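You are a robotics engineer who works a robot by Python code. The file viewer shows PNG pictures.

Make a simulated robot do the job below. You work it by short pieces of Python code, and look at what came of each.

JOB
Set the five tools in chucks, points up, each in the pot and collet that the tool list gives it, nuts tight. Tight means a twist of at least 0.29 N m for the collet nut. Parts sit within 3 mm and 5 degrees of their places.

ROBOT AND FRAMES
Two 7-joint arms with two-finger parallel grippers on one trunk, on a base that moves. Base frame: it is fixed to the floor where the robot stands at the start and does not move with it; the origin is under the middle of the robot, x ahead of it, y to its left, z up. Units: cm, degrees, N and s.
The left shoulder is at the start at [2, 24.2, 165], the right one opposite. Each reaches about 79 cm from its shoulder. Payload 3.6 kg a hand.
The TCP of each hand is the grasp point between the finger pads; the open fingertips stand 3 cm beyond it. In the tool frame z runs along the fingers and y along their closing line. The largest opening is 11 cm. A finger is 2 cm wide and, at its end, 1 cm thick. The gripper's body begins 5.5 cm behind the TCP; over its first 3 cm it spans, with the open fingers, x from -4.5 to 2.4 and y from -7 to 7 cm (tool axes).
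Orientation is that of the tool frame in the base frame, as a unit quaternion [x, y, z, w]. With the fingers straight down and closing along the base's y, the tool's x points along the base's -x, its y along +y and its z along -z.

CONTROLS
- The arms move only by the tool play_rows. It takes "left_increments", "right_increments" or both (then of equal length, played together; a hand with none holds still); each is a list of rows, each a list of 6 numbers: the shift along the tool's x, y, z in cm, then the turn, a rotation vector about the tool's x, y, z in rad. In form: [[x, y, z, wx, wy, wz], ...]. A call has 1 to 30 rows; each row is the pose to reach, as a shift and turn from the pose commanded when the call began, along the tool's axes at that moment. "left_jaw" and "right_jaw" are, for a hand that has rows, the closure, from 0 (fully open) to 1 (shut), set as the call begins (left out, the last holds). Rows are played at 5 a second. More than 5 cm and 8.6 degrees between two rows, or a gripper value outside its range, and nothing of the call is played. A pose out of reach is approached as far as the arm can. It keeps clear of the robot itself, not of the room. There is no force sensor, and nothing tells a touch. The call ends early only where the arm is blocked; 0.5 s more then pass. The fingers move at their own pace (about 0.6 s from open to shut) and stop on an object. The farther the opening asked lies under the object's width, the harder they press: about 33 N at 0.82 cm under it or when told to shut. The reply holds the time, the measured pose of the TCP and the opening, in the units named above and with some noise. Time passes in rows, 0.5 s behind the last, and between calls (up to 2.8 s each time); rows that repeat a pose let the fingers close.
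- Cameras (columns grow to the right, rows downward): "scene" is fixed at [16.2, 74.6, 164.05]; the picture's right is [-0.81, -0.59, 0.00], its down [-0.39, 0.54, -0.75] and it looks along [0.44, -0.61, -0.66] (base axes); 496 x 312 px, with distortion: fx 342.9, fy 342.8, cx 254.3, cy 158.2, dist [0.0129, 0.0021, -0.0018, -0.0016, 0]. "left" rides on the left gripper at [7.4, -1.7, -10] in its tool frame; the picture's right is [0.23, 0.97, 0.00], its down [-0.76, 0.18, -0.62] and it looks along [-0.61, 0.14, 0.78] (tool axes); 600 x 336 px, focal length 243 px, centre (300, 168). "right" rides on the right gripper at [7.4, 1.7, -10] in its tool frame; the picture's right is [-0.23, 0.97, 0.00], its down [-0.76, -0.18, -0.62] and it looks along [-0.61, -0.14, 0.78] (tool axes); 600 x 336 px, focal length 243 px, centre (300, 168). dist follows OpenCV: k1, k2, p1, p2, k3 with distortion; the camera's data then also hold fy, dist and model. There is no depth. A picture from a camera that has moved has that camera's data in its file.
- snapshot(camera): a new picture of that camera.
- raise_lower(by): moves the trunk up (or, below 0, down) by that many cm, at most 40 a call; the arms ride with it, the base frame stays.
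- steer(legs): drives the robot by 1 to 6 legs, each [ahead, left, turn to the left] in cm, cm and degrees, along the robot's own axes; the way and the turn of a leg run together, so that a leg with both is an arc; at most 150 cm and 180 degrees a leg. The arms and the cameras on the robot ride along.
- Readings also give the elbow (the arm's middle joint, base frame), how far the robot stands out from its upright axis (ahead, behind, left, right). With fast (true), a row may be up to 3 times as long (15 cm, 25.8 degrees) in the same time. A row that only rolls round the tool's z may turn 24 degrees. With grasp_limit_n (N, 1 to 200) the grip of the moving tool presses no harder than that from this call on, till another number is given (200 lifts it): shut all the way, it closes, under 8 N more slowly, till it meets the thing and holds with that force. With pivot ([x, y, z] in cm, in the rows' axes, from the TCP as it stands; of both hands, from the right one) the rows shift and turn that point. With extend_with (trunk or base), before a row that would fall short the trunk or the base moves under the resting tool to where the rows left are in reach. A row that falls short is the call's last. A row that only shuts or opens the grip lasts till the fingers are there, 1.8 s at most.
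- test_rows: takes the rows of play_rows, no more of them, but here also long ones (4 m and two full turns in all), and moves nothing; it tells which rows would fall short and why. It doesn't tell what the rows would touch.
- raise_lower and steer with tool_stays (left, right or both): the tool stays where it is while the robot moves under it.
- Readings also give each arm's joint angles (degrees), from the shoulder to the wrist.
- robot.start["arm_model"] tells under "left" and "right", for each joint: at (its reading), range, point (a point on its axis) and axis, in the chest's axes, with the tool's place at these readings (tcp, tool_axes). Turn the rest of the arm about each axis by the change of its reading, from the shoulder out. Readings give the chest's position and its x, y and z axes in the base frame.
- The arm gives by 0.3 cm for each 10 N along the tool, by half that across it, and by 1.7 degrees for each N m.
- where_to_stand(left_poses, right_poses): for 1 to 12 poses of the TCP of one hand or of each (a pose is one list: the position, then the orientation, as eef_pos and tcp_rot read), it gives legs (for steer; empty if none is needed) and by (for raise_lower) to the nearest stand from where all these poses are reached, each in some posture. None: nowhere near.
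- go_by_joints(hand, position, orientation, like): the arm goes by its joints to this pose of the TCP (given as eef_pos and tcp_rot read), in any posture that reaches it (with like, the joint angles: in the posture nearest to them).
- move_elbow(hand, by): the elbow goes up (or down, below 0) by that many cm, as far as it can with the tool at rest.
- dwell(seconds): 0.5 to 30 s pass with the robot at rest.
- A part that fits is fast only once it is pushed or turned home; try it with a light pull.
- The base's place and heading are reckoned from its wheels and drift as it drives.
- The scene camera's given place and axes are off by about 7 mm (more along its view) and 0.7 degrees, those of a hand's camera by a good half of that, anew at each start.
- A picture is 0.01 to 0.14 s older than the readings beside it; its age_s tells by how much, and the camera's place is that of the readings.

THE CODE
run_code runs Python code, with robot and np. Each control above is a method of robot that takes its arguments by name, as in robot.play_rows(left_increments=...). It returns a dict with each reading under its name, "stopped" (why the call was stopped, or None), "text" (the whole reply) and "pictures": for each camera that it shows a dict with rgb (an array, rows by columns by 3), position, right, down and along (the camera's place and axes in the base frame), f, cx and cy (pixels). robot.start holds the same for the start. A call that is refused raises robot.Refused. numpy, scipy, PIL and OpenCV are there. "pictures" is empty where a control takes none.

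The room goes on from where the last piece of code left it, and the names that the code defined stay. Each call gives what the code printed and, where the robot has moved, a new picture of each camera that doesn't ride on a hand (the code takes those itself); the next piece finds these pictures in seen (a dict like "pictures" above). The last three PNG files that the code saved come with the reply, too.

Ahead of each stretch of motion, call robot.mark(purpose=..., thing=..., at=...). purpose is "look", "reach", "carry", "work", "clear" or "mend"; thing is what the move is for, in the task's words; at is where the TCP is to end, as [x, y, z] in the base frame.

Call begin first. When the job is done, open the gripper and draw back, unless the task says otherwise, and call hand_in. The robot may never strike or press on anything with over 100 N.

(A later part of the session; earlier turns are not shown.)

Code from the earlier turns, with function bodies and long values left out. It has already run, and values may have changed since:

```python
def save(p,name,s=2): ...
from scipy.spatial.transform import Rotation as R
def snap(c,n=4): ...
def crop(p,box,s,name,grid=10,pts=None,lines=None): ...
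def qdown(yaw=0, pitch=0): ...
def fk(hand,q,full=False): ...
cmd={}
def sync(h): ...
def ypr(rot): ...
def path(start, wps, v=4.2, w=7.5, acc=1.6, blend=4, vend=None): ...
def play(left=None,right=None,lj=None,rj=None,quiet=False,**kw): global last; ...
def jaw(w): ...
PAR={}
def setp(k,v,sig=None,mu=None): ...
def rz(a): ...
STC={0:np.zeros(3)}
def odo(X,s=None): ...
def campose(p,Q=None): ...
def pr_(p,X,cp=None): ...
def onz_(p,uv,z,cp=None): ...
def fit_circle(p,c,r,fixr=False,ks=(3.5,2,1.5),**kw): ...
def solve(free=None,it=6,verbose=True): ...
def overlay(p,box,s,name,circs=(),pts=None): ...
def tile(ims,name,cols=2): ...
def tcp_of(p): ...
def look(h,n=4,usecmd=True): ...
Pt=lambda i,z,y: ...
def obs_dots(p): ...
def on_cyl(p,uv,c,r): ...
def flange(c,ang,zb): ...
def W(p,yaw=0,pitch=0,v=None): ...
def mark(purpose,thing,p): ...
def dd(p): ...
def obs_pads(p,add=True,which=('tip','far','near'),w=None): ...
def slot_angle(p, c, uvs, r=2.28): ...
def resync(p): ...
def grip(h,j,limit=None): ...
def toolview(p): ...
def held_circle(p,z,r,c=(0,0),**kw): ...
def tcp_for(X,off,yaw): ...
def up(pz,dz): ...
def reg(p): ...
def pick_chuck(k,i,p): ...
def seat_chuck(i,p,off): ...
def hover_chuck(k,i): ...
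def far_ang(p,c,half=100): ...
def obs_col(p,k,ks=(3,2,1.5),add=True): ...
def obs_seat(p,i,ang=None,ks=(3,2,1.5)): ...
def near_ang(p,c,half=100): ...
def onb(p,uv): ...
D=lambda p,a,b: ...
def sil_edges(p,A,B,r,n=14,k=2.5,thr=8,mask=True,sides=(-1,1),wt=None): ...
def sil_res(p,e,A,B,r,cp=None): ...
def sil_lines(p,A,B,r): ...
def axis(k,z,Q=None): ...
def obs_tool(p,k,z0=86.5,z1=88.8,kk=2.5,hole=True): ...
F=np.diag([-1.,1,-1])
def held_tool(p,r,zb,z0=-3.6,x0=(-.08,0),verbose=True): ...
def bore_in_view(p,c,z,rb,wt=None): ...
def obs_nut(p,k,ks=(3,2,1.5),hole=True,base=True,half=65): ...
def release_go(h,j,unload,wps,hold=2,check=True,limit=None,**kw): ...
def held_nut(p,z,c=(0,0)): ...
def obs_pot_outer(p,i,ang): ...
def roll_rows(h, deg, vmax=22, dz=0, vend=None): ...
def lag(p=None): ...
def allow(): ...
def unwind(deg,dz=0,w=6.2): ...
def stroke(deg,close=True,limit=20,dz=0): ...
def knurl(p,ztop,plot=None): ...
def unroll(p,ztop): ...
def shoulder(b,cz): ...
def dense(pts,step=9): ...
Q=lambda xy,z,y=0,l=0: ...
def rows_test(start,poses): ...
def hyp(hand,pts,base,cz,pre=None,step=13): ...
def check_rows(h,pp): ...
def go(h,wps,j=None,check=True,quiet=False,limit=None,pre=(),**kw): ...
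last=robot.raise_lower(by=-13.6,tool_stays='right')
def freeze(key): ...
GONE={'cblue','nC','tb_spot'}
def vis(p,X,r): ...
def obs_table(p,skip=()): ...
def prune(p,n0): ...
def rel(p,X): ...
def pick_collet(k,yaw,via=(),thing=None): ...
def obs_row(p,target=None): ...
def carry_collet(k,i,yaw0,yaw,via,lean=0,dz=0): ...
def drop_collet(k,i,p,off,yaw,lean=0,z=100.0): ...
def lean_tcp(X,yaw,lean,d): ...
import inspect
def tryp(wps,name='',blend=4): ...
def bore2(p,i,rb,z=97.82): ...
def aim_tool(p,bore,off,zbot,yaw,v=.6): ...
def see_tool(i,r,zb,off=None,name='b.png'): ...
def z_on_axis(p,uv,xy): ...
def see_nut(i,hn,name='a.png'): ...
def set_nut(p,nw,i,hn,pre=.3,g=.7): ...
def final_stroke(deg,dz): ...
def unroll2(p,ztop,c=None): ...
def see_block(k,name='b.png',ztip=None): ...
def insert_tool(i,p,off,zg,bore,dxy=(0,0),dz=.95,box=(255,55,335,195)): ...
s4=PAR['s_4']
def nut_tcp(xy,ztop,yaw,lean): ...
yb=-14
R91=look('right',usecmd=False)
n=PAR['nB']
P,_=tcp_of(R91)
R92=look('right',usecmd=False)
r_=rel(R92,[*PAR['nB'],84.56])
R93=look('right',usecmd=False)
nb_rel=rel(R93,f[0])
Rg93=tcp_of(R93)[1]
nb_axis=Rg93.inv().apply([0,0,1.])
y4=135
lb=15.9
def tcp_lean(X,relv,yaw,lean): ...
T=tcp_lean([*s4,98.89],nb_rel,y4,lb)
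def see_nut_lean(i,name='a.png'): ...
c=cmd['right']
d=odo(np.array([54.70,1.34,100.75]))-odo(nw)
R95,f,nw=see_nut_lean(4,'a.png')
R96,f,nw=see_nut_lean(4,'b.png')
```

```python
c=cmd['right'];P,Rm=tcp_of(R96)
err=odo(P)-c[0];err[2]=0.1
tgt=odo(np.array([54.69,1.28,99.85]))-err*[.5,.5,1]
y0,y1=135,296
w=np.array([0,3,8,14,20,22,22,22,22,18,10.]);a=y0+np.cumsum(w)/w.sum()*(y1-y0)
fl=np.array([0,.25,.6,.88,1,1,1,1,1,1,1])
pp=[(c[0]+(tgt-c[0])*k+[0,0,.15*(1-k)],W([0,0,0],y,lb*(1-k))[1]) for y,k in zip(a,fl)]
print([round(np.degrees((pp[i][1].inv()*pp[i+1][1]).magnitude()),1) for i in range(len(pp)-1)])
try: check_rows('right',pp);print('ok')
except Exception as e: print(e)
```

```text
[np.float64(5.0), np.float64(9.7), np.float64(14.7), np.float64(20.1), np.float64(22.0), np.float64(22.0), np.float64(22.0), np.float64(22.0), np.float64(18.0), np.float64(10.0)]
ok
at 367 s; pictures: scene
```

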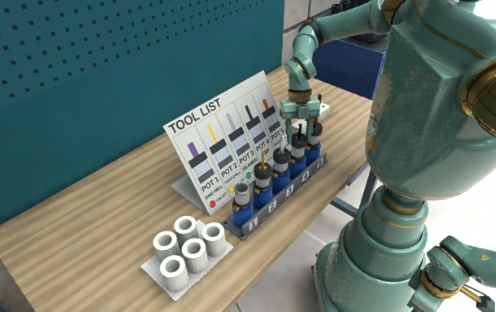

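```python
mark('work','nut',tgt)
pp=[(c[0]+(tgt-c[0])*k+[0,0,.15*(1-k)],W([0,0,0],y,lb*(1-k))[1]) for y,k in zip((135,137,142,148),(0,.33,.7,1))]
cmd['right']=pp[-1];pp+=roll_rows('right',-(296-148));cmd['right']=c
play(right=pp,rj=jaw(6.4),grasp_limit_n=25)
R97=look('right',usecmd=False);dd(R97);obs_row(R97);P,Rm=tcp_of(R97)
hn=P[2]-98.89;f=held_circle(R97,-hn,1.082,wt=None,ks=(4,2,1.5),mask=False,thr=4,fixr=True,ang=180+np.arange(-110,111,5));print('tcp',P,'nut in hand',f[0],len(f[2]),f[3],allow())
q=toolview(R97);overlay(q,(190,0,400,220),4,'a.png',[(f[0],1.08),(f[0]-[0,0,2.48],2.5)],f[2])
```

```text
t 370.3 rows 13
right pos [54.58  1.52 99.68] ypr [-63.91   0.16  -0.04] err [ 0.11  0.19 -0.07] rerr [-0.16 -0.04 -0.08] w 6.36 q [  57   33  -75  122  104 -125 -130] elbow [ 68 -24 115]
130 right cam [-0.12  0.12  0.04] [-0.28 -0.02 -0.12] read [ 0.11  0.19 -0.07] [-0.16 -0.04 -0.08]
view 130 {} corr [0. 0. 0. 0. 0. 0.]
tcp [54.65  1.45 99.73] nut in hand [ 0.02 -0.03 -0.84] 41 0.22199254604161825 ["right joints allow a turn about the tool's z of: [310.0, -60.0]"]
at 370 s; pictures: scene, a.png
```

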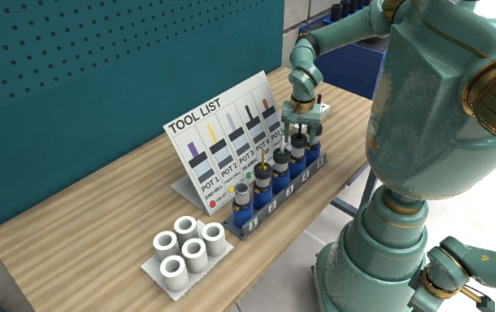

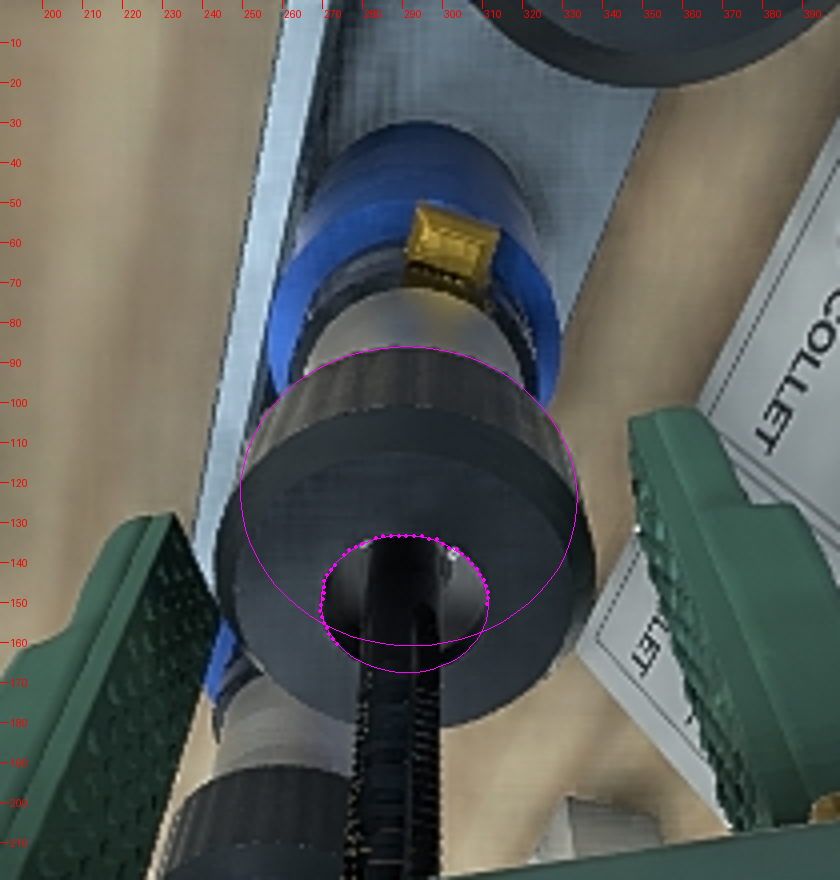

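```python
c=cmd['right'];c1=(c[0]+[0,0,-.25],c[1]);cmd['right']=c1;rr=roll_rows('right',300,dz=-.08);cmd['right']=c
check_rows('right',rr)
play(right=[c]*3+[c1]+rr,rj=jaw(4.1),grasp_limit_n=20)
R98=look('right',usecmd=False);dd(R98);print('lag',lag(R98),allow(),tcp_of(R98)[0])
tile([unroll2(R97,-.84),unroll2(R98,-.84)],'b.png',1)
crop(R98,(190,0,400,220),4,'a.png')
```

```text
t 375.3 rows 20
right pos [54.51  1.37 99.63] ypr [-3.78 -0.11 -0.12] err [0.04 0.04 0.21] rerr [-0.11  0.12  0.05] w 5.01 q [  75   34  -96  122  101 -102  165] elbow [ 71 -22 122]
131 right cam [-0.14 -0.09  0.31] [-0.05  0.36 -0.01] read [0.04 0.04 0.21] [-0.11  0.12  0.05]
lag 0.02 ["right joints allow a turn about the tool's z of: [10.0, -350.0]"] [54.61  1.27 99.68]
centre [ 0.02 -0.02 -0.84] phase deg -5.96 amp 1.5
centre [ 0.02  0.02 -0.84] phase deg 5.15 amp 1.24
at 375 s; pictures: scene, b.png, a.png
```

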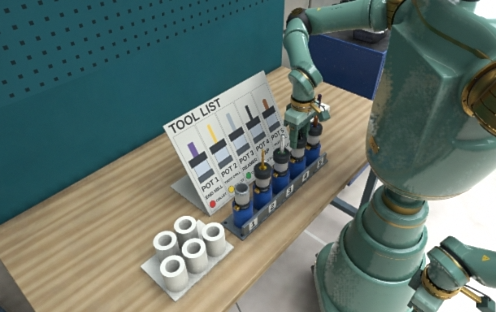

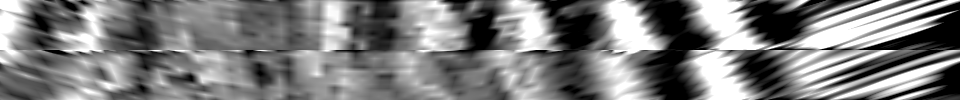

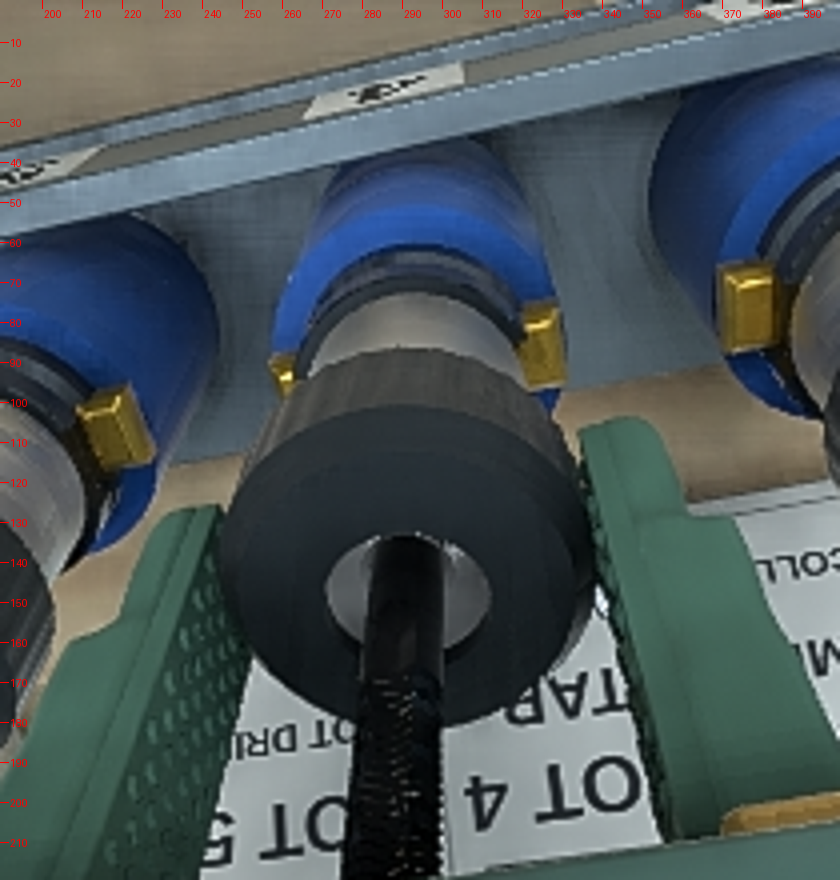

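```python
unwind(315,dz=.33)
stroke(312,limit=20,dz=-.175)
R99=look('right',usecmd=False);print('lag',lag(R99),allow(),tcp_of(R99)[0])
unwind(312,dz=.175)
stroke(312,limit=20,dz=-.175)
R100=look('right',usecmd=False);print('lag',lag(R100),allow(),tcp_of(R100)[0])
unwind(312,dz=.15)
Ra=look('right',usecmd=False);print('lag open',lag(Ra))
final_stroke(282,-.13)
R101=look('right',usecmd=False);dd(R101);print('lag',lag(R101),allow(),tcp_of(R101)[0])
tile([crop(x,(220,50,365,190),4,None) for x in (R99,R100,Ra,R101)],'a.png')
tile([unroll2(R98,-.84),unroll2(R99,-1.02),unroll2(R100,-1.2),unroll2(Ra,-1.33),unroll2(R101,-1.33)],'b.png',1)
```

```text
t 379.4 rows 18
right pos [54.54  1.39 99.65] ypr [-48.93   0.09  -0.21] err [ 0.07  0.06 -0.1 ] rerr [-0.21  0.09 -0.09] w 6.22 q [  54   32  -72  122  105 -128 -144] elbow [ 67 -24 114]
t 384.0 rows 19
right pos [54.39  1.25 99.51] ypr [-0.8   0.12 -0.23] err [-0.08 -0.08 -0.06] rerr [-0.23 -0.11  0.03] w 5.02 q [  75   34  -95  122  101 -103  163] elbow [ 71 -23 122]
lag 0.03 ["right joints allow a turn about the tool's z of: [10.0, -340.0]"] [54.62  1.26 99.52]
t 388.2 rows 18
right pos [54.56  1.57 99.69] ypr [-48.52   0.3   -0.11] err [ 0.09  0.24 -0.06] rerr [-0.3  -0.11  0.32] w 6.21 q [  54   32  -72  122  105 -128 -144] elbow [ 67 -24 114]
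t 392.8 rows 19
right pos [54.43  1.41 99.62] ypr [-1.26 -0.    0.  ] err [-0.04  0.08  0.05] rerr [ 0.    0.   -0.43] w 4.98 q [  75   34  -95  122  101 -103  163] elbow [ 71 -23 122]
lag -0.46 ["right joints allow a turn about the tool's z of: [10.0, -340.0]"] [54.59  1.36 99.64]
t 397.1 rows 18
right pos [54.56  1.54 99.63] ypr [-48.77   0.25  -0.27] err [ 0.09  0.21 -0.1 ] rerr [-0.36  0.04  0.06] w 6.19 q [  53   32  -71  121  105 -129 -144] elbow [ 67 -24 114]
lag open 0.07
t 401.3 rows 18
right pos [54.42  1.47 99.58] ypr [29.91 -0.    0.  ] err [-0.05  0.14 -0.02] rerr [0.   0.   0.74] w 5.08 q [  73   34  -93  122  101 -105  132] elbow [ 70 -23 121]
135 right cam [ 0.02 -0.    0.05] [0.11 0.02 0.81] read [-0.05  0.14 -0.02] [0.   0.   0.74]
lag 0.77 ["right joints allow a turn about the tool's z of: [40.0, -310.0]"] [54.64  1.37 99.61]
centre [ 0.02  0.02 -0.84] phase deg 5.15 amp 1.24
centre [-0.   -0.   -1.02] phase deg 3.21 amp 0.91
centre [ 0.  -0.  -1.2] phase deg 3.41 amp 0.98
centre [ 0.03 -0.14 -1.33] phase deg 3.4 amp 1.5
centre [ 0.    0.   -1.33] phase deg 3.9 amp 0.49
at 401 s; pictures: scene, a.png, b.png
```

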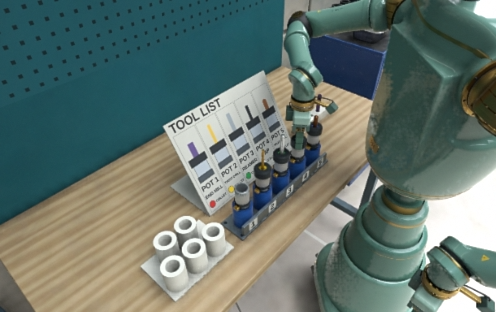

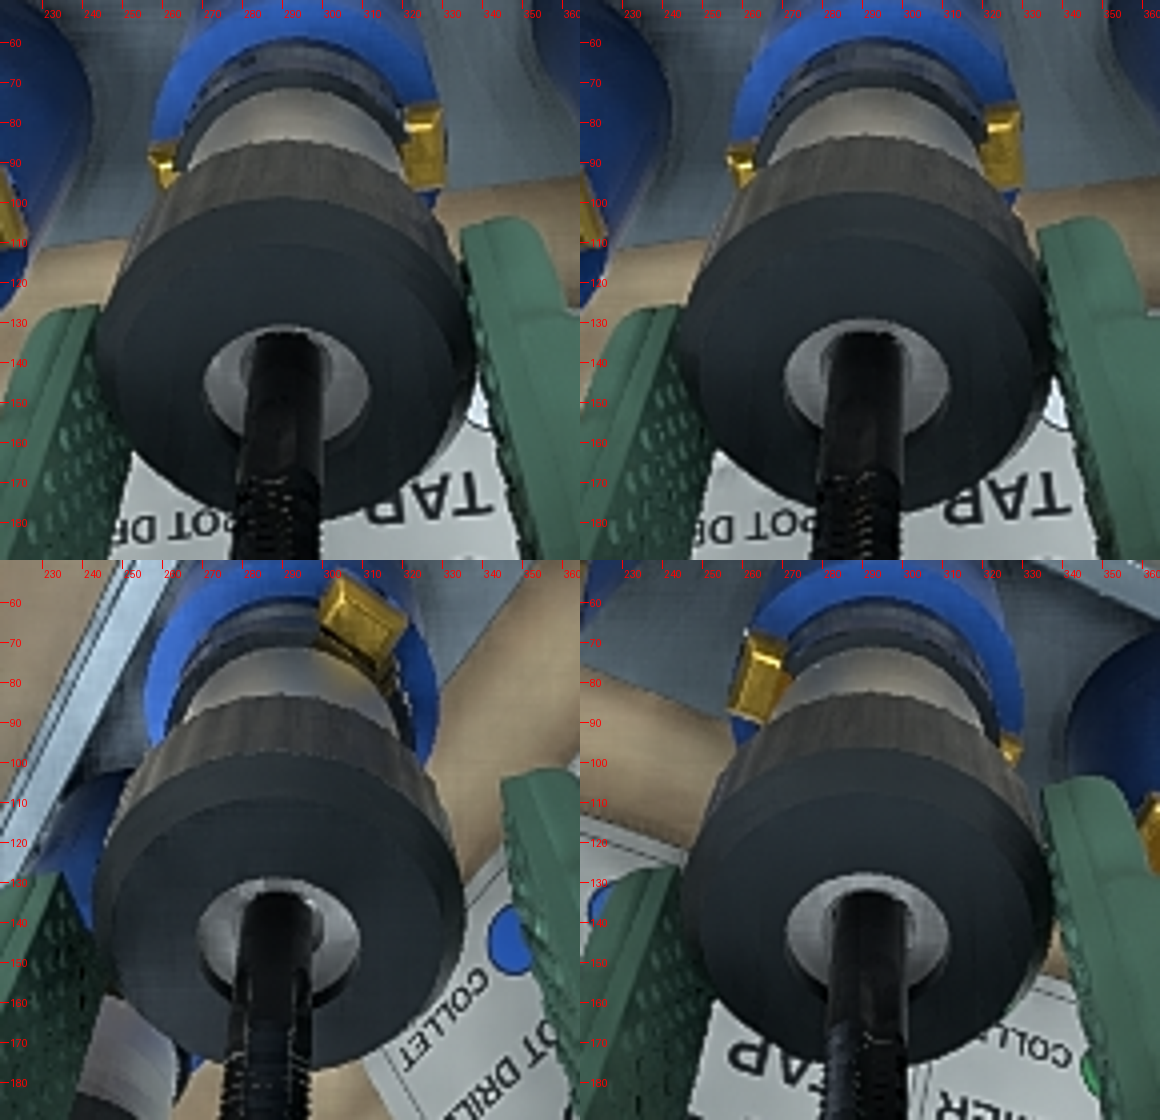

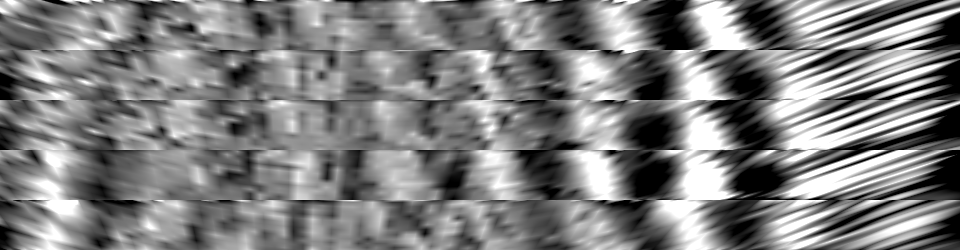

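```python
play(right=roll_rows('right',18,vmax=8))
R102=look('right',usecmd=False);dd(R102);print('lag',lag(R102),allow())
tile([unroll2(Ra,-1.35),unroll2(R101,-1.35),unroll2(R102,-1.35)],'a.png',1)
print(last['text'])
```

```text
t 402.4 rows 4
right pos [54.47  1.41 99.52] ypr [12.29 -0.23  0.02] err [-0.    0.08 -0.08] rerr [-0.02  0.23  1.12] w 5.03 q [  74   34  -94  122  101 -104  149] elbow [ 71 -22 122]
136 right cam [0.03 0.02 0.12] [-0.05  0.18  1.17] read [-0.    0.08 -0.08] [-0.02  0.23  1.12]
lag 1.15 ["right joints allow a turn about the tool's z of: [20.0, -330.0]"]
centre [ 0.04 -0.14 -1.35] phase deg 3.49 amp 1.49
centre [ 0.01 -0.   -1.35] phase deg 4.07 amp 0.52
centre [-0.07 -0.01 -1.35] phase deg -3.9 amp 0.39
t: 402.4
left_eef_pos: [7.32, 25.07, 87.21]
left_tcp_rot: [0.086, 0.996, 0.001, 0.001]
left_width: 5.37
left_joint angles: [-63.2, 72.4, 4.9, 132.6, 51.0, -64.7, 16.8]
left_elbow: [-15.34, 26.87, 124.56]
right_eef_pos: [54.47, 1.41, 99.52]
right_tcp_rot: [-0.107, 0.994, 0.0, -0.002]
right_width: 5.03
right_joint angles: [74.1, 34.3, -94.2, 121.7, 101.0, -103.5, 149.3]
right_elbow: [70.53, -22.27, 122.01]
right joints allow a turn about the tool's z of: [20.0, -330.0]
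trunk travel left (down, up): [-42.4, 33.9]
robot x, y, heading: [22.23, -11.67, 40.5]
stands out: [39.1, 30.8, 61.6, 45.5]
chest position: [23.93, -10.6, 131.22]
chest axes: [[0.7595, 0.6478, -0.0593], [-0.6489, 0.7608, 0.0], [0.0451, 0.0385, 0.9982]]
at 402 s; pictures: scene, a.png
```

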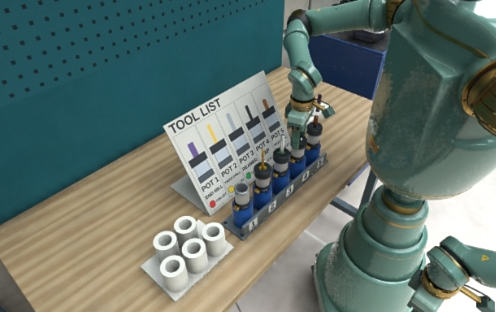

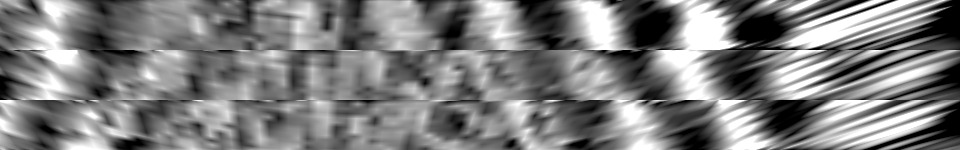

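```python
c=cmd['right'];s1=PAR['s_1'];cr=PAR['cred'];print(cr)
lift=(c[0]+[0,0,12],c[1]*R.from_euler('z',-25,degrees=True))
for yy in (0,40,90,180,250,300):
    wps=[lift,W([*s1,112],60)]+[W([*s1,112],y) for y in np.linspace(60,yy,3)[1:]]+[W([*s1,99.4],yy)]
    tryp(wps,('pot1',yy))
for ln in (16,22,28,34):
    T=lean_tcp([*cr,85.7],26,ln,1.9)
    wps=[lift,W([72,-18,116],30,10),W([88,-12,108],26,ln),W(T+[0,0,6],26,ln),W(T,26,ln)]
    tryp(wps,('red',ln))
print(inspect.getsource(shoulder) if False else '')
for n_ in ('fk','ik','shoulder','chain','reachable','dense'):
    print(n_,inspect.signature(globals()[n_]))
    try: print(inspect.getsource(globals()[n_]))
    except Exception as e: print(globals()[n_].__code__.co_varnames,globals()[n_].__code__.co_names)
```

```text
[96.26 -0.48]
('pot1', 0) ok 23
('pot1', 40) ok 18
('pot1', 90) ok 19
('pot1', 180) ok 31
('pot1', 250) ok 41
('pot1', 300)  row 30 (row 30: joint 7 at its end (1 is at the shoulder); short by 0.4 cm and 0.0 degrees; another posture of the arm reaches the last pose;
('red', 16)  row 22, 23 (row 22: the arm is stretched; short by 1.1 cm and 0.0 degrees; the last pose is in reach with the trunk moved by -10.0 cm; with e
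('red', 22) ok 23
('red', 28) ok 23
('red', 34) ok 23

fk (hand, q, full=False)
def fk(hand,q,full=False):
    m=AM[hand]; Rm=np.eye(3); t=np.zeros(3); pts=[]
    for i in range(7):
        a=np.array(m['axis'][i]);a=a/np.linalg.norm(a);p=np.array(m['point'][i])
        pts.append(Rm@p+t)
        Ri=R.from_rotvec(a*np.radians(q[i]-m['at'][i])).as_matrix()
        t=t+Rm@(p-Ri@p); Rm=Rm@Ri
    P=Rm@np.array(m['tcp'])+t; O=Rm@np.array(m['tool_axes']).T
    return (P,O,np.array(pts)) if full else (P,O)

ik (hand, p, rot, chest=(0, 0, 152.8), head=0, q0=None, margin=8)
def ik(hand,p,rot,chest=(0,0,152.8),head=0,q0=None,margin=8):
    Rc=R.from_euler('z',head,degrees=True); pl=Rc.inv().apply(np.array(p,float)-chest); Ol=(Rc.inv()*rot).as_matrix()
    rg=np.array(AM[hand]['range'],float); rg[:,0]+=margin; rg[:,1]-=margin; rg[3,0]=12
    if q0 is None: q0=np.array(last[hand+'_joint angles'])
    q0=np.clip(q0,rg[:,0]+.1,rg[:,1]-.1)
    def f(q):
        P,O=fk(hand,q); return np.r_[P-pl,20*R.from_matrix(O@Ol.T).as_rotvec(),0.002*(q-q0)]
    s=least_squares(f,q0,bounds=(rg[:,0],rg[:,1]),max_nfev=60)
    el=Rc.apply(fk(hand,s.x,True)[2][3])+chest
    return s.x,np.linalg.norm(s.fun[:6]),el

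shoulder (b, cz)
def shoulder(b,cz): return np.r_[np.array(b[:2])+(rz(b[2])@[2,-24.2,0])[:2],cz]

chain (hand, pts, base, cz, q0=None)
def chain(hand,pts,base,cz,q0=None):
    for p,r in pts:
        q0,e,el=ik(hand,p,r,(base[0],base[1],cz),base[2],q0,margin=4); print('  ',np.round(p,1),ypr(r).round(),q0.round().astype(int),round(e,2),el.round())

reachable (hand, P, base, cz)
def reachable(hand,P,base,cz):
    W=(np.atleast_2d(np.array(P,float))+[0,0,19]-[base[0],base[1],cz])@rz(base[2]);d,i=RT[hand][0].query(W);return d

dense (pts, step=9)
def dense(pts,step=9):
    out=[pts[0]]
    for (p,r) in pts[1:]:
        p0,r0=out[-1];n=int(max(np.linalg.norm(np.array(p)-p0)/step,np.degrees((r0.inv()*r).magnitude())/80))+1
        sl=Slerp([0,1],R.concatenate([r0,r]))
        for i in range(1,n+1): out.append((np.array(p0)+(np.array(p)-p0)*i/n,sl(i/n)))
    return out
at 402 s; pictures: scene
```

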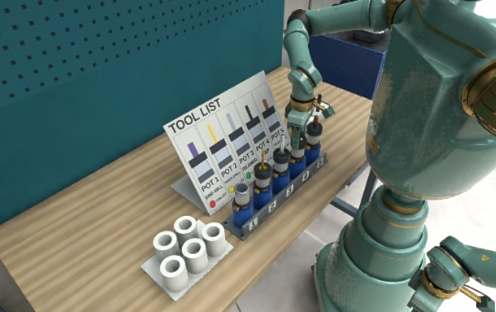

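```python
import re
B0=np.array([22.23,-11.67,0])
def hyp2(pts,dh,dxy=(0,0),dz=0,pre=None,step=12,name=''):
    Rh=R.from_euler('z',-dh,degrees=True)
    out=[(B0+Rh.apply(odo(np.array(p,float))-B0-[dxy[0],dxy[1],dz]),Rh*r) for p,r in pts]
    full=list(pre);idx=[-1]*len(pre)
    for i,x in enumerate(out):
        d=dense([full[-1],x],step)[1:];full+=d;idx+=[i]*len(d)
    if len(full)>30: print(name,'too long',len(full));return
    try:
        t=robot.test_rows(right_increments=rows_test(cmd['right'],full))['text']
        if 'every row' in t: print(name,'ok');return True
        rows=[int(x) for x in re.search(r'row ([\d, ]+) \(',t).group(1).split(',')];print(name,'short at',sorted({idx[r-1] for r in rows}),t[t.index('('):][:100])
    except robot.Refused as e: print(name,'refused',e)
pre=[lift,W([70,-15,115],30)]
m=PAR['tb_mill'];nE=PAR['nE'];print(nE)
for dh in (18,25,32):
    print('heading',40.5+dh)
    for ln in (0,10):
        hyp2([Q((88,-10),117,20),Q(cr,105,20,ln),Q(lean_tcp([*cr,85.7],20,ln,1.8),87.5,20,ln),Q(cr,105,20,ln),Q((88,3),118,40,ln),Q((72,14),118,70,ln),Q(s1,108,90,ln),Q(s1,100,90,ln)],dh,pre=pre,name=' red lean %d'%ln)
    hyp2([Q((74,-25),106,85),Q(m,98,85),Q(m,92.3,85),Q(m,99,85),Q((73,-26),107,85),Q((73,-10),116,85),Q((66,5),115,85),Q(s1,110,85),Q(s1,102,85)],dh,pre=pre,name=' mill')
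    hyp2([Q((80,-20),110,100),Q(nE,95,130),Q(nE,85.5,130),Q(nE,97,130),Q((80,-19),112,170),Q((70,-3),114,220),Q(s1,110,300),Q(s1,99.4,300),Q(s1,99.4,220),Q(s1,99.4,140),Q(s1,99.4,70),Q(s1,99.4,0)],dh,pre=pre,name=' nut')
```

```text
[ 90.69 -20.17]
heading 58.5
 red lean 0 ok
 red lean 10 ok
 mill ok
 nut ok
heading 65.5
 red lean 0 ok
 red lean 10 ok
 mill short at [7, 8] (row 18: joint 1, 2 at its end (1 is at the shoulder); short by 3.7 cm and 0.0 degrees; another post
 nut ok
heading 72.5
 red lean 0 ok
 red lean 10 ok
 mill short at [0, 5, 8] (row 5: joint 4 at its end (1 is at the shoulder); short by 9.6 cm and 6.0 degrees; another posture 
 nut ok
at 402 s; pictures: scene
```

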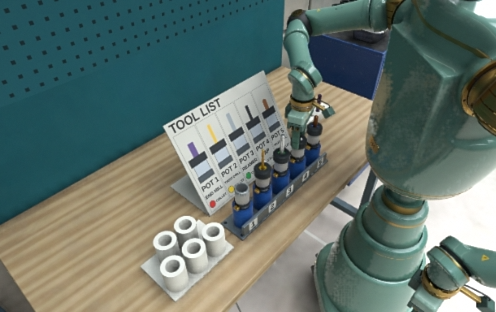

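```python
A_=np.array([77.3,-11.3,109]);B_=np.array([81,30,108.5]);C_=np.array([62.5,-10.7,82.1]);D_=np.array([65.8,31.4,82.1])
uu,vv=np.meshgrid(np.linspace(0,1,60),np.linspace(0,1,40))
BP=((A_[None]*(1-uu.ravel()[:,None])+B_[None]*uu.ravel()[:,None])*vv.ravel()[:,None]+(C_[None]*(1-uu.ravel()[:,None])+D_[None]*uu.ravel()[:,None])*(1-vv.ravel()[:,None]))
def segd(a,b,Pts=BP):
    t=np.clip((Pts-a)@(b-a)/((b-a)@(b-a)),0,1);return np.linalg.norm(Pts-a-t[:,None]*(b-a),axis=1).min()
def arm_now(h='right'):
    ch=np.array(last['chest position']);Ax=np.array(last['chest axes']).T
    P,O,pts=fk(h,np.array(last[h+'_joint angles']),True);return (Ax@pts.T).T+ch,Ax@P+ch
pts,P=arm_now();print(pts.round(1),P,np.linalg.norm(pts[3]-pts[1]),np.linalg.norm(pts[5]-pts[3]),np.linalg.norm(pts[5]-pts[4]))
L1=np.linalg.norm(pts[3]-pts[1]);L2=np.linalg.norm(pts[5]-pts[3])
for dh in (18,21):
    S=B0+rz(dh)@(pts[1]-B0)
    for ln,yw in ((0,20),(8,20),(14,20),(8,60),(14,60)):
        T=lean_tcp([*cr,85.7],yw,ln,1.8);Wr=lean_tcp(T,yw,ln,19)
        d=np.linalg.norm(Wr-S);u=(Wr-S)/d;a=(L1**2-L2**2+d*d)/(2*d);r=np.sqrt(max(L1**2-a*a,0))
        rgt=np.cross(u,[0,0,1]);rgt/=np.linalg.norm(rgt);upv=np.cross(rgt,u)
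        o=[]
        for sw in (-20,0,20,40,60,90):
            E=S+a*u+r*(np.cos(np.radians(sw))*rgt+np.sin(np.radians(sw))*upv);o.append((sw,int(E[2]),round(float(segd(E,Wr)),1)))
        print(dh,ln,yw,round(d,1),round(r,1),o)
save(snap('left'),'a.png');save(snap('scene'),'b.png')
```

```text
[[ 36.7 -22.5 131.1]
 [ 41.1 -27.7 131.1]
 [ 50.1 -27.  128.6]
 [ 70.6 -22.5 121.9]
 [ 66.9 -13.8 120.1]
 [ 54.6   1.4 118.7]
 [ 54.6   1.4 113.2]] [54.52  1.35 99.7 ] 31.34391336057279 28.953964562952972 19.583301671952544
18 0 20 60.4 0.0 [(-20, 118, 5.9), (0, 118, 5.9), (20, 118, 5.9), (40, 118, 5.9), (60, 118, 5.9), (90, 118, 5.9)]
18 8 20 57.8 8.5 [(-20, 115, 4.3), (0, 118, 6.1), (20, 120, 7.7), (40, 123, 8.8), (60, 124, 9.3), (90, 125, 9.2)]
18 14 20 56.1 11.0 [(-20, 114, 3.9), (0, 117, 5.8), (20, 121, 7.4), (40, 124, 8.6), (60, 126, 9.0), (90, 127, 8.8)]
18 8 60 58.4 7.5 [(-20, 115, 5.0), (0, 118, 6.5), (20, 120, 7.9), (40, 122, 8.9), (60, 124, 9.5), (90, 124, 9.4)]
18 14 60 57.1 9.6 [(-20, 114, 5.5), (0, 117, 7.0), (20, 120, 8.2), (40, 123, 9.2), (60, 125, 9.8), (90, 126, 9.7)]
21 0 20 59.6 4.6 [(-20, 116, 5.4), (0, 118, 6.5), (20, 119, 7.5), (40, 121, 8.3), (60, 121, 8.7), (90, 122, 8.7)]
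21 8 20 57.0 9.8 [(-20, 115, 4.4), (0, 118, 6.4), (20, 121, 8.2), (40, 123, 9.4), (60, 125, 9.9), (90, 126, 9.7)]
21 14 20 55.3 12.0 [(-20, 114, 4.1), (0, 117, 6.0), (20, 121, 7.7), (40, 124, 9.0), (60, 127, 9.4), (90, 128, 9.1)]
21 8 60 57.7 8.8 [(-20, 115, 5.1), (0, 118, 6.9), (20, 120, 8.4), (40, 123, 9.6), (60, 125, 10.2), (90, 126, 10.1)]
21 14 60 56.4 10.6 [(-20, 114, 5.6), (0, 117, 7.2), (20, 121, 8.6), (40, 124, 9.7), (60, 126, 10.3), (90, 127, 10.2)]
at 402 s; pictures: a.png, b.png
```

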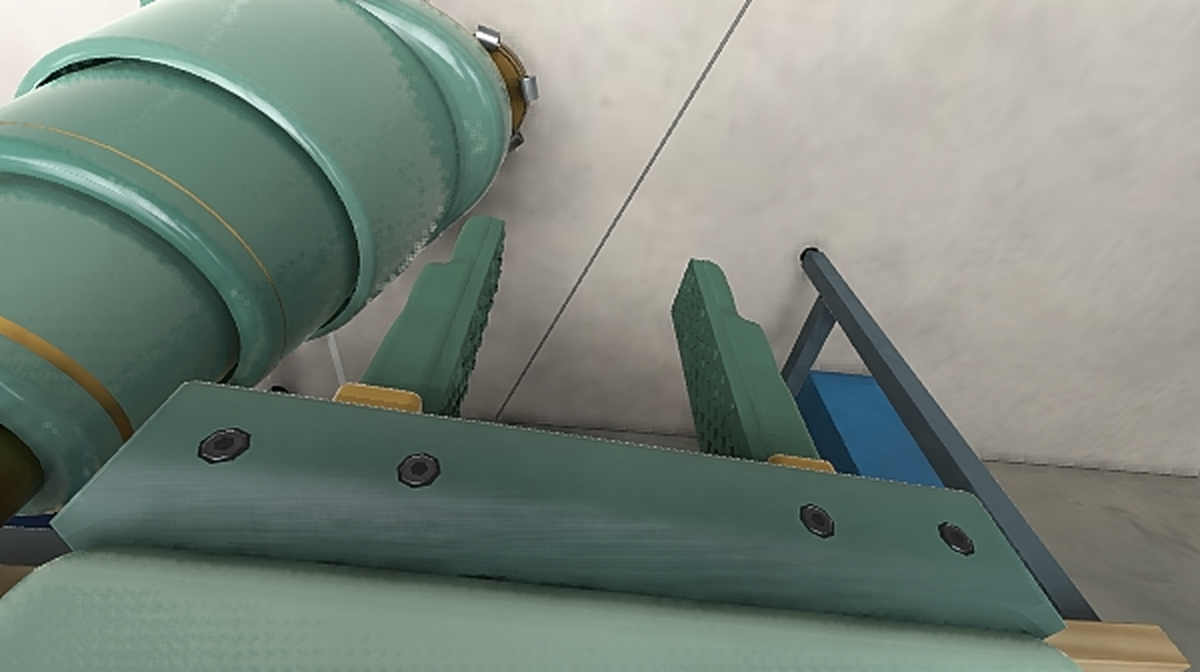

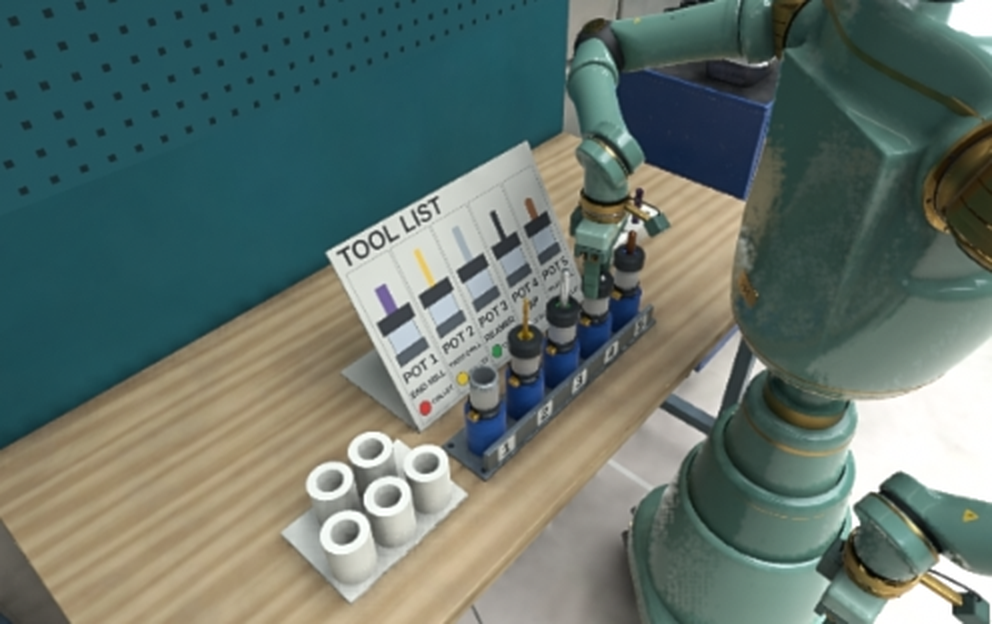

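```python
print(STC,PAR['s2'])
c=cmd['right'];yr=58;lr=12
Tr=lean_tcp([*cr,85.7],yr,lr,1.8);print(Tr)
mark('clear','nut',c[0]+[0,0,10])
wps=[(c[0]+[0,0,11],c[1]*R.from_euler('z',-14,degrees=True),3.2),W([65,-1,117],42,5),W([90,-6,117],yr,lr)]
pp=[c]+path(c,wps,blend=[2,5]);check_rows('right',pp);print(len(pp))
print('min fingertip clearance to list',min(np.linalg.norm(BP-(x[0]+x[1].apply([0,s*4.3,3])),axis=1).min() for x in pp for s in (-1,1)))
mark('reach','red collet',W(Tr)[0])
play(right=pp,rj=jaw(6.2),grasp_limit_n=200)
R103=look('right',usecmd=False);dd(R103);obs_table(R103);print(PAR['cred'],PAR['nE'])
overlay(R103,(0,0,600,336),2,'a.png',[([*PAR['cred'],86.2],1.778),([*PAR['nE'],84.56],1.08)])
```

```text
{0: array([0., 0., 0.]), 1: array([23.5, -4. ,  0. ]), 2: array([ 23, -12,   0])} [ 0.15  0.06 -0.17]
[96.06 -0.8  87.46]
16
min fingertip clearance to list 5.116862752914517
t 406.3 rows 16
right pos [ 90.03  -6.07 116.9 ] ypr [57.79 11.93  0.23] err [ 0.19 -0.2  -0.1 ] rerr [ 0.06  0.23 -0.32] w 6.24 q [  81   53  -61   78  117 -116   42] elbow [ 72 -32 128]
137 right cam [ 0.04 -0.13  0.01] [ 0.1   0.26 -0.41] read [ 0.19 -0.2  -0.1 ] [ 0.06  0.23 -0.32]
view 137 {'cred': 0.2} corr [ 0.01  0.02  0.   -0.04  0.02 -0.01]
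[96.26 -0.48] [ 90.69 -20.17]
at 406 s; pictures: scene, a.png
```

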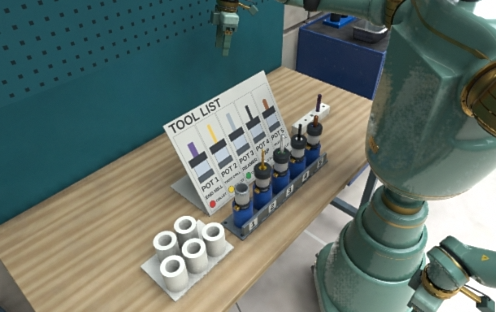

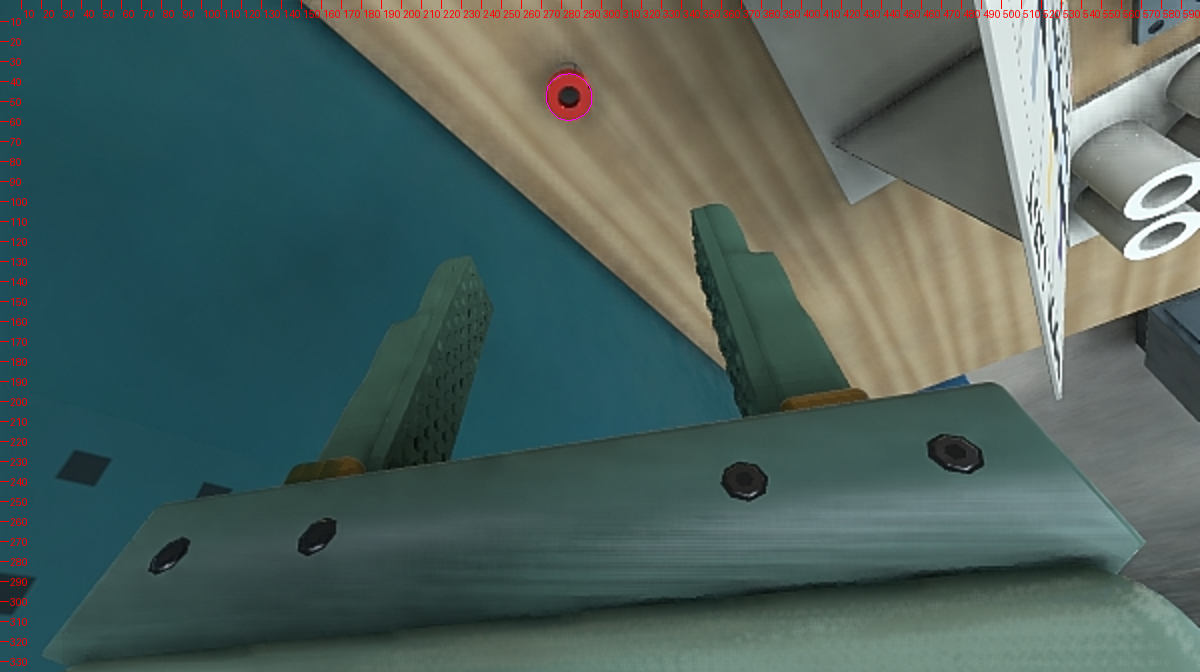

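```python
print(onz_(R103,np.array([[151,1],[215,55],[290,121],[360,183]],float),82.08).round(1))
print(onz_(R103,np.array([[426,101],[418,72],[372,1]],float),82.3).round(1))
o,M=campose(R103);print(o, pr_(R103,np.array([B_,A_])))
mark('reach','red collet',W(Tr)[0])
last=robot.steer(legs=[[0,0,20]],tool_stays='right');print(last['text'])
```

```text
[[106.  -17.9  82.1]
 [106.7  -7.1  82.1]
 [108.5  12.5  82.1]
 [111.4  44.7  82.1]]
[[84.8 29.9 82.3]
 [83.1 22.1 82.3]
 [83.   5.6 82.3]]
[ 83.74 -12.48 124.83] [[ 527.08  198.47]
 [ 449.47 -315.03]]
t: 409.7
left_eef_pos: [-4.97, 17.35, 87.36]
left_tcp_rot: [-0.094, 0.996, 0.001, 0.002]
left_width: 5.37
left_joint angles: [-64.0, 72.4, 5.7, 132.9, 51.1, -64.7, 16.9]
left_elbow: [-26.8, 11.2, 124.86]
right_eef_pos: [89.86, -4.94, 116.95]
right_tcp_rot: [-0.49, 0.865, 0.052, 0.091]
right_width: 6.24
right_joint angles: [70.1, 92.2, -59.2, 97.2, 122.4, -102.9, 39.6]
right_elbow: [73.95, -33.22, 132.24]
trunk travel left (down, up): [-42.3, 34.0]
robot x, y, heading: [22.41, -12.18, 61.4]
stands out: [41.9, 32.1, 61.6, 62.6]
chest position: [23.48, -10.11, 130.97]
chest axes: [[0.4801, 0.8751, -0.0601], [-0.8767, 0.481, 0.0], [0.0289, 0.0527, 0.9982]]
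at 410 s; pictures: scene
```

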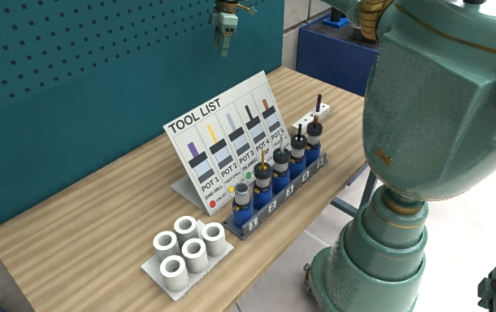

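```python
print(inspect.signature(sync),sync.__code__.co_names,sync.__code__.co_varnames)
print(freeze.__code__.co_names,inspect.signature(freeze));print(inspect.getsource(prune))
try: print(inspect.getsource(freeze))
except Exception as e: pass
sync('right') if sync.__code__.co_argcount else sync()
print(cmd['right'][0],ypr(cmd['right'][1]))
STAND=3;STC[3]=np.array([22.4,-12.2,0]);setp('s3',PAR['s2'].copy(),[.7,.7,1.0])
R104=look('right',usecmd=False);dd(R104)
overlay(R104,(0,0,600,336),2,'a.png',[([*PAR['cred'],86.2],1.778),([*PAR['nE'],84.56],1.08),(B_,.3)])
```

```text
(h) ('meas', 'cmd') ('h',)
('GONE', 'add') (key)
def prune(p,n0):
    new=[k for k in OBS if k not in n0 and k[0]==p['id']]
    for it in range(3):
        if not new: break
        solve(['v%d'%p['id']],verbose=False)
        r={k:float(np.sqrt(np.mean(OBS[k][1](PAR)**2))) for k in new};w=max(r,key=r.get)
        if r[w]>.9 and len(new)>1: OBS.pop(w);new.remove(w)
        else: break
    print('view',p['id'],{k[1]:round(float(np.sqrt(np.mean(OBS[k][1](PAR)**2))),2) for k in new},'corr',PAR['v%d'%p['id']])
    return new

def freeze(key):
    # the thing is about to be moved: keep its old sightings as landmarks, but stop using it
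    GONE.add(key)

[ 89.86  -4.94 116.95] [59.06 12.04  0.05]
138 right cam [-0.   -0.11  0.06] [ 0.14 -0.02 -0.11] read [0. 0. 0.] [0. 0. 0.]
at 410 s; pictures: a.png
```

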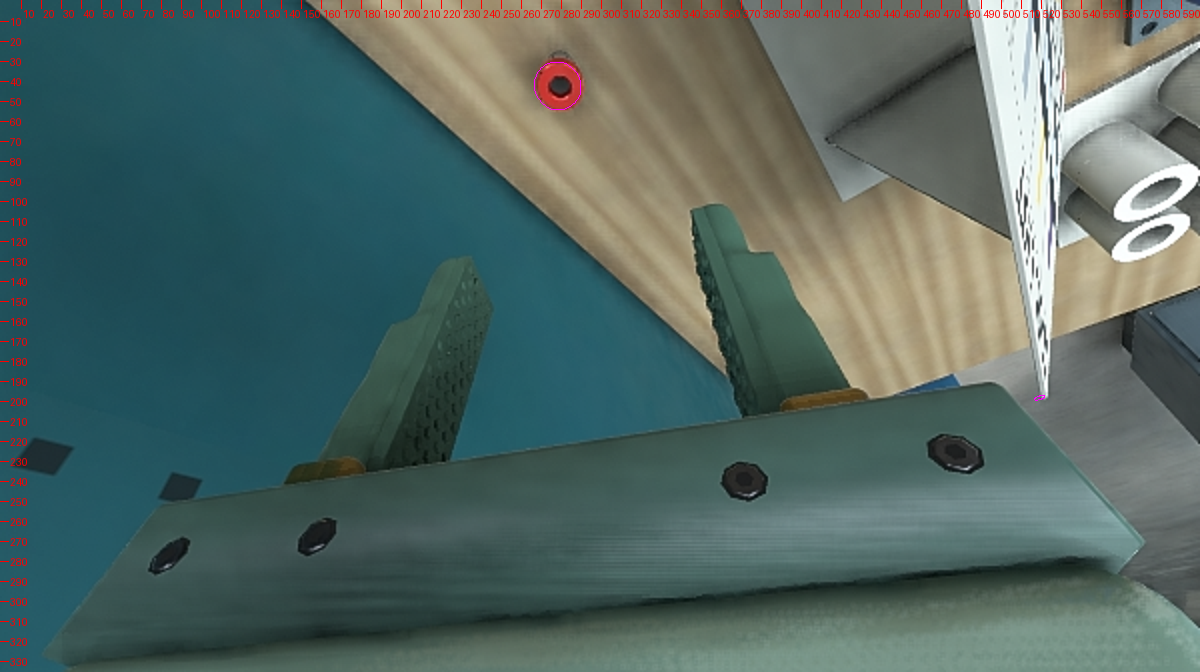

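```python
setp('s3',PAR['s2'].copy(),[.25,.25,.35])
obs_table(R104);solve(['s3','v%d'%R104['id']],verbose=False);print(PAR['s3'])
cr=PAR['cred'];Tr=lean_tcp([*cr,85.7],yr,lr,1.8)
mark('reach','red collet',W(Tr)[0])
go('right',[W(Tr+[-1.5,-1.3,13],yr,lr),W(Tr+[-.3,-.5,4.5],yr,lr,v=2.5)],j=jaw(5.2),blend=4,limit=200)
R105=look('right',usecmd=False);dd(R105);obs_table(R105);solve(['s3','v%d'%R104['id'],'v%d'%R105['id']],verbose=False);print(PAR['s3'],tcp_of(R105)[0],rel(R105,[*cr,86.2]))
pts,P=arm_now();print(pts.round(1),'clear forearm',segd(pts[4],pts[5]),'upper',segd(pts[1],pts[3]),'if 4.5 lower',segd(pts[4]-[0,0,4.5],pts[5]-[0,0,4.5]))
overlay(R105,(0,0,600,336),2,'a.png',[([*PAR['cred'],86.2],1.778)])
```

```text
view 138 {'cred': 0.27} corr [-0.05 -0.02 -0.01  0.07 -0.12 -0.01]
[ 0.2   0.03 -0.26]
t 412.1 rows 10
right pos [95.51 -0.85 92.08] ypr [57.97 12.23  0.05] err [-0.    0.14  0.12] rerr [ 0.22 -0.08 -0.28] w 5.21 q [ 50  68 -68  62 104 -64  12] elbow [ 75 -24 122]
139 right cam [-0.05 -0.06  0.22] [ 0.16  0.01 -0.27] read [-0.    0.14  0.12] [ 0.22 -0.08 -0.28]
view 139 {'cred': 0.26} corr [-0.01 -0.   -0.    0.05 -0.12 -0.07]
[ 0.21  0.01 -0.31] [95.78 -1.39 92.07] [-0.24  0.07 -5.96]
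[[ 39.6 -16.8 130.9]
 [ 45.6 -20.  130.9]
 [ 54.4 -22.  128.5]
 [ 75.5 -23.9 122.2]
 [ 82.8 -18.9 118.3]
 [ 93.6  -4.5 110.6]
 [ 94.2  -3.5 105.3]] clear forearm 11.698006897621598 upper 18.312494551405432 if 4.5 lower 9.595154900117269
at 412 s; pictures: scene, a.png
```

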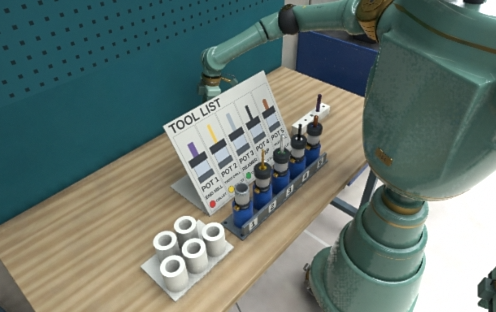

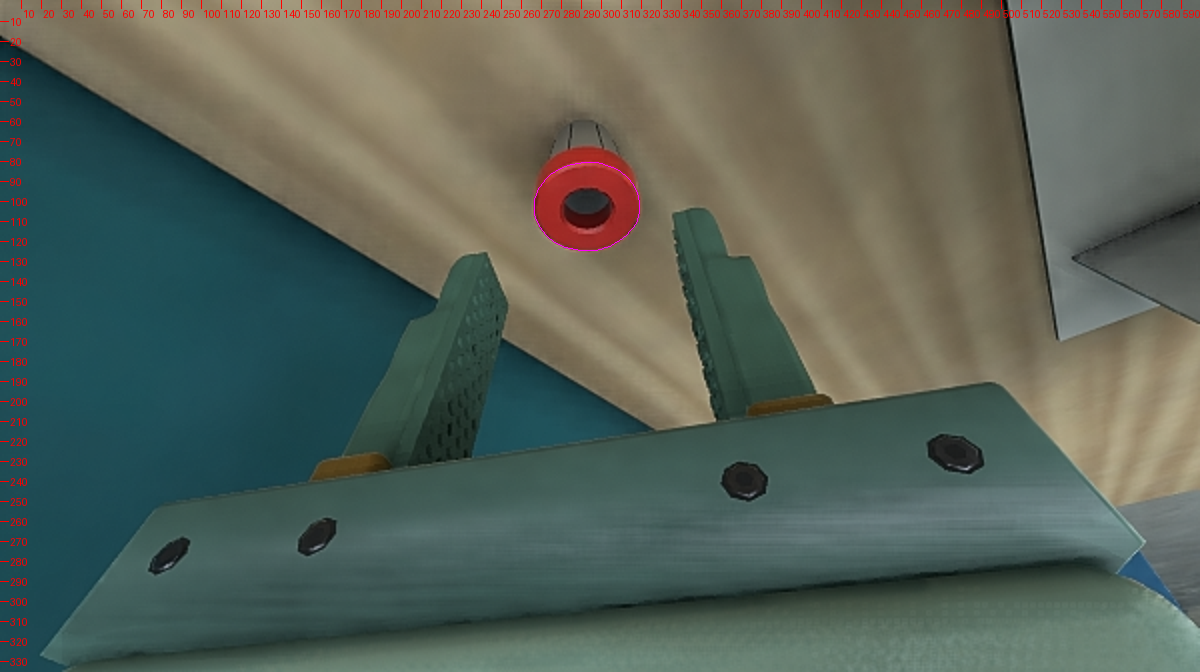

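```python
c=cmd['right'];P,_=tcp_of(R105);cr=PAR['cred'];Tr=lean_tcp([*cr,85.7],yr,lr,1.8)
go('right',[(c[0]+odo(Tr)-odo(P),c[1],1.5)])
R106=look('right',usecmd=False);dd(R106);obs_table(R106);r_=rel(R106,[*PAR['cred'],86.2]);print(r_,tcp_of(R106)[0])
pts,P=arm_now();print('clear forearm',segd(pts[4],pts[5]),'upper',segd(pts[1],pts[3]))
assert abs(r_[1])<.25 and -1.6<r_[2]<-1.0 and abs(r_[0])<.4
grip('right',jaw(3.1),limit=7.5);GONE.add('cred');print(last['right_width'])
R107=look('right',usecmd=False);dd(R107)
a0=far_ang(R107,PAR['cred'],0)[0]
f=fit_circle(R107,[*PAR['cred'],86.2],1.778,wt=None,ang=a0+np.r_[-50:51:4],mask=False,ks=(4,2,1.5),fixr=True);print(f[0],f[1],f[3])
cr_rel=rel(R107,f[0]);print('rel',cr_rel,ypr(tcp_of(R107)[1]))
overlay(R107,(200,50,400,220),5,'a.png',[(f[0],1.778)],f[2])
```

```text
t 413.8 rows 4
right pos [95.84 -0.46 87.42] ypr [57.97 12.23  0.05] err [ 0.04 -0.06  0.07] rerr [ 0.22 -0.08 -0.28] w 5.21 q [ 50  61 -71  51 105 -59   4] elbow [ 75 -21 120]
140 right cam [-0.17 -0.03  0.16] [ 0.19  0.03 -0.31] read [ 0.04 -0.06  0.07] [ 0.22 -0.08 -0.28]
view 140 {'cred': 0.26} corr [-0.   -0.   -0.    0.05 -0.01 -0.01]
[ 0.14  0.02 -1.31] [96.06 -0.85 87.45]
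clear forearm 9.036048659626395 upper 14.552676136273346
t 415.4 rows 1
right pos [95.89 -0.37 87.45] ypr [57.97 12.07  0.  ] err [0.09 0.03 0.1 ] rerr [ 0.06 -0.04 -0.29] w 3.55 q [ 50  61 -71  51 105 -59   4] elbow [ 75 -21 120]
3.55
141 right cam [ 0.04 -0.01  0.29] [ 0.1  -0.02 -0.32] read [0.09 0.03 0.1 ] [ 0.06 -0.04 -0.29]
[96.31 -0.49 86.2 ] 1.7779877008256837 0.21993292476945236
rel [ 0.05  0.   -1.39] [57.65 12.08  0.02]
at 415 s; pictures: scene, a.png
```

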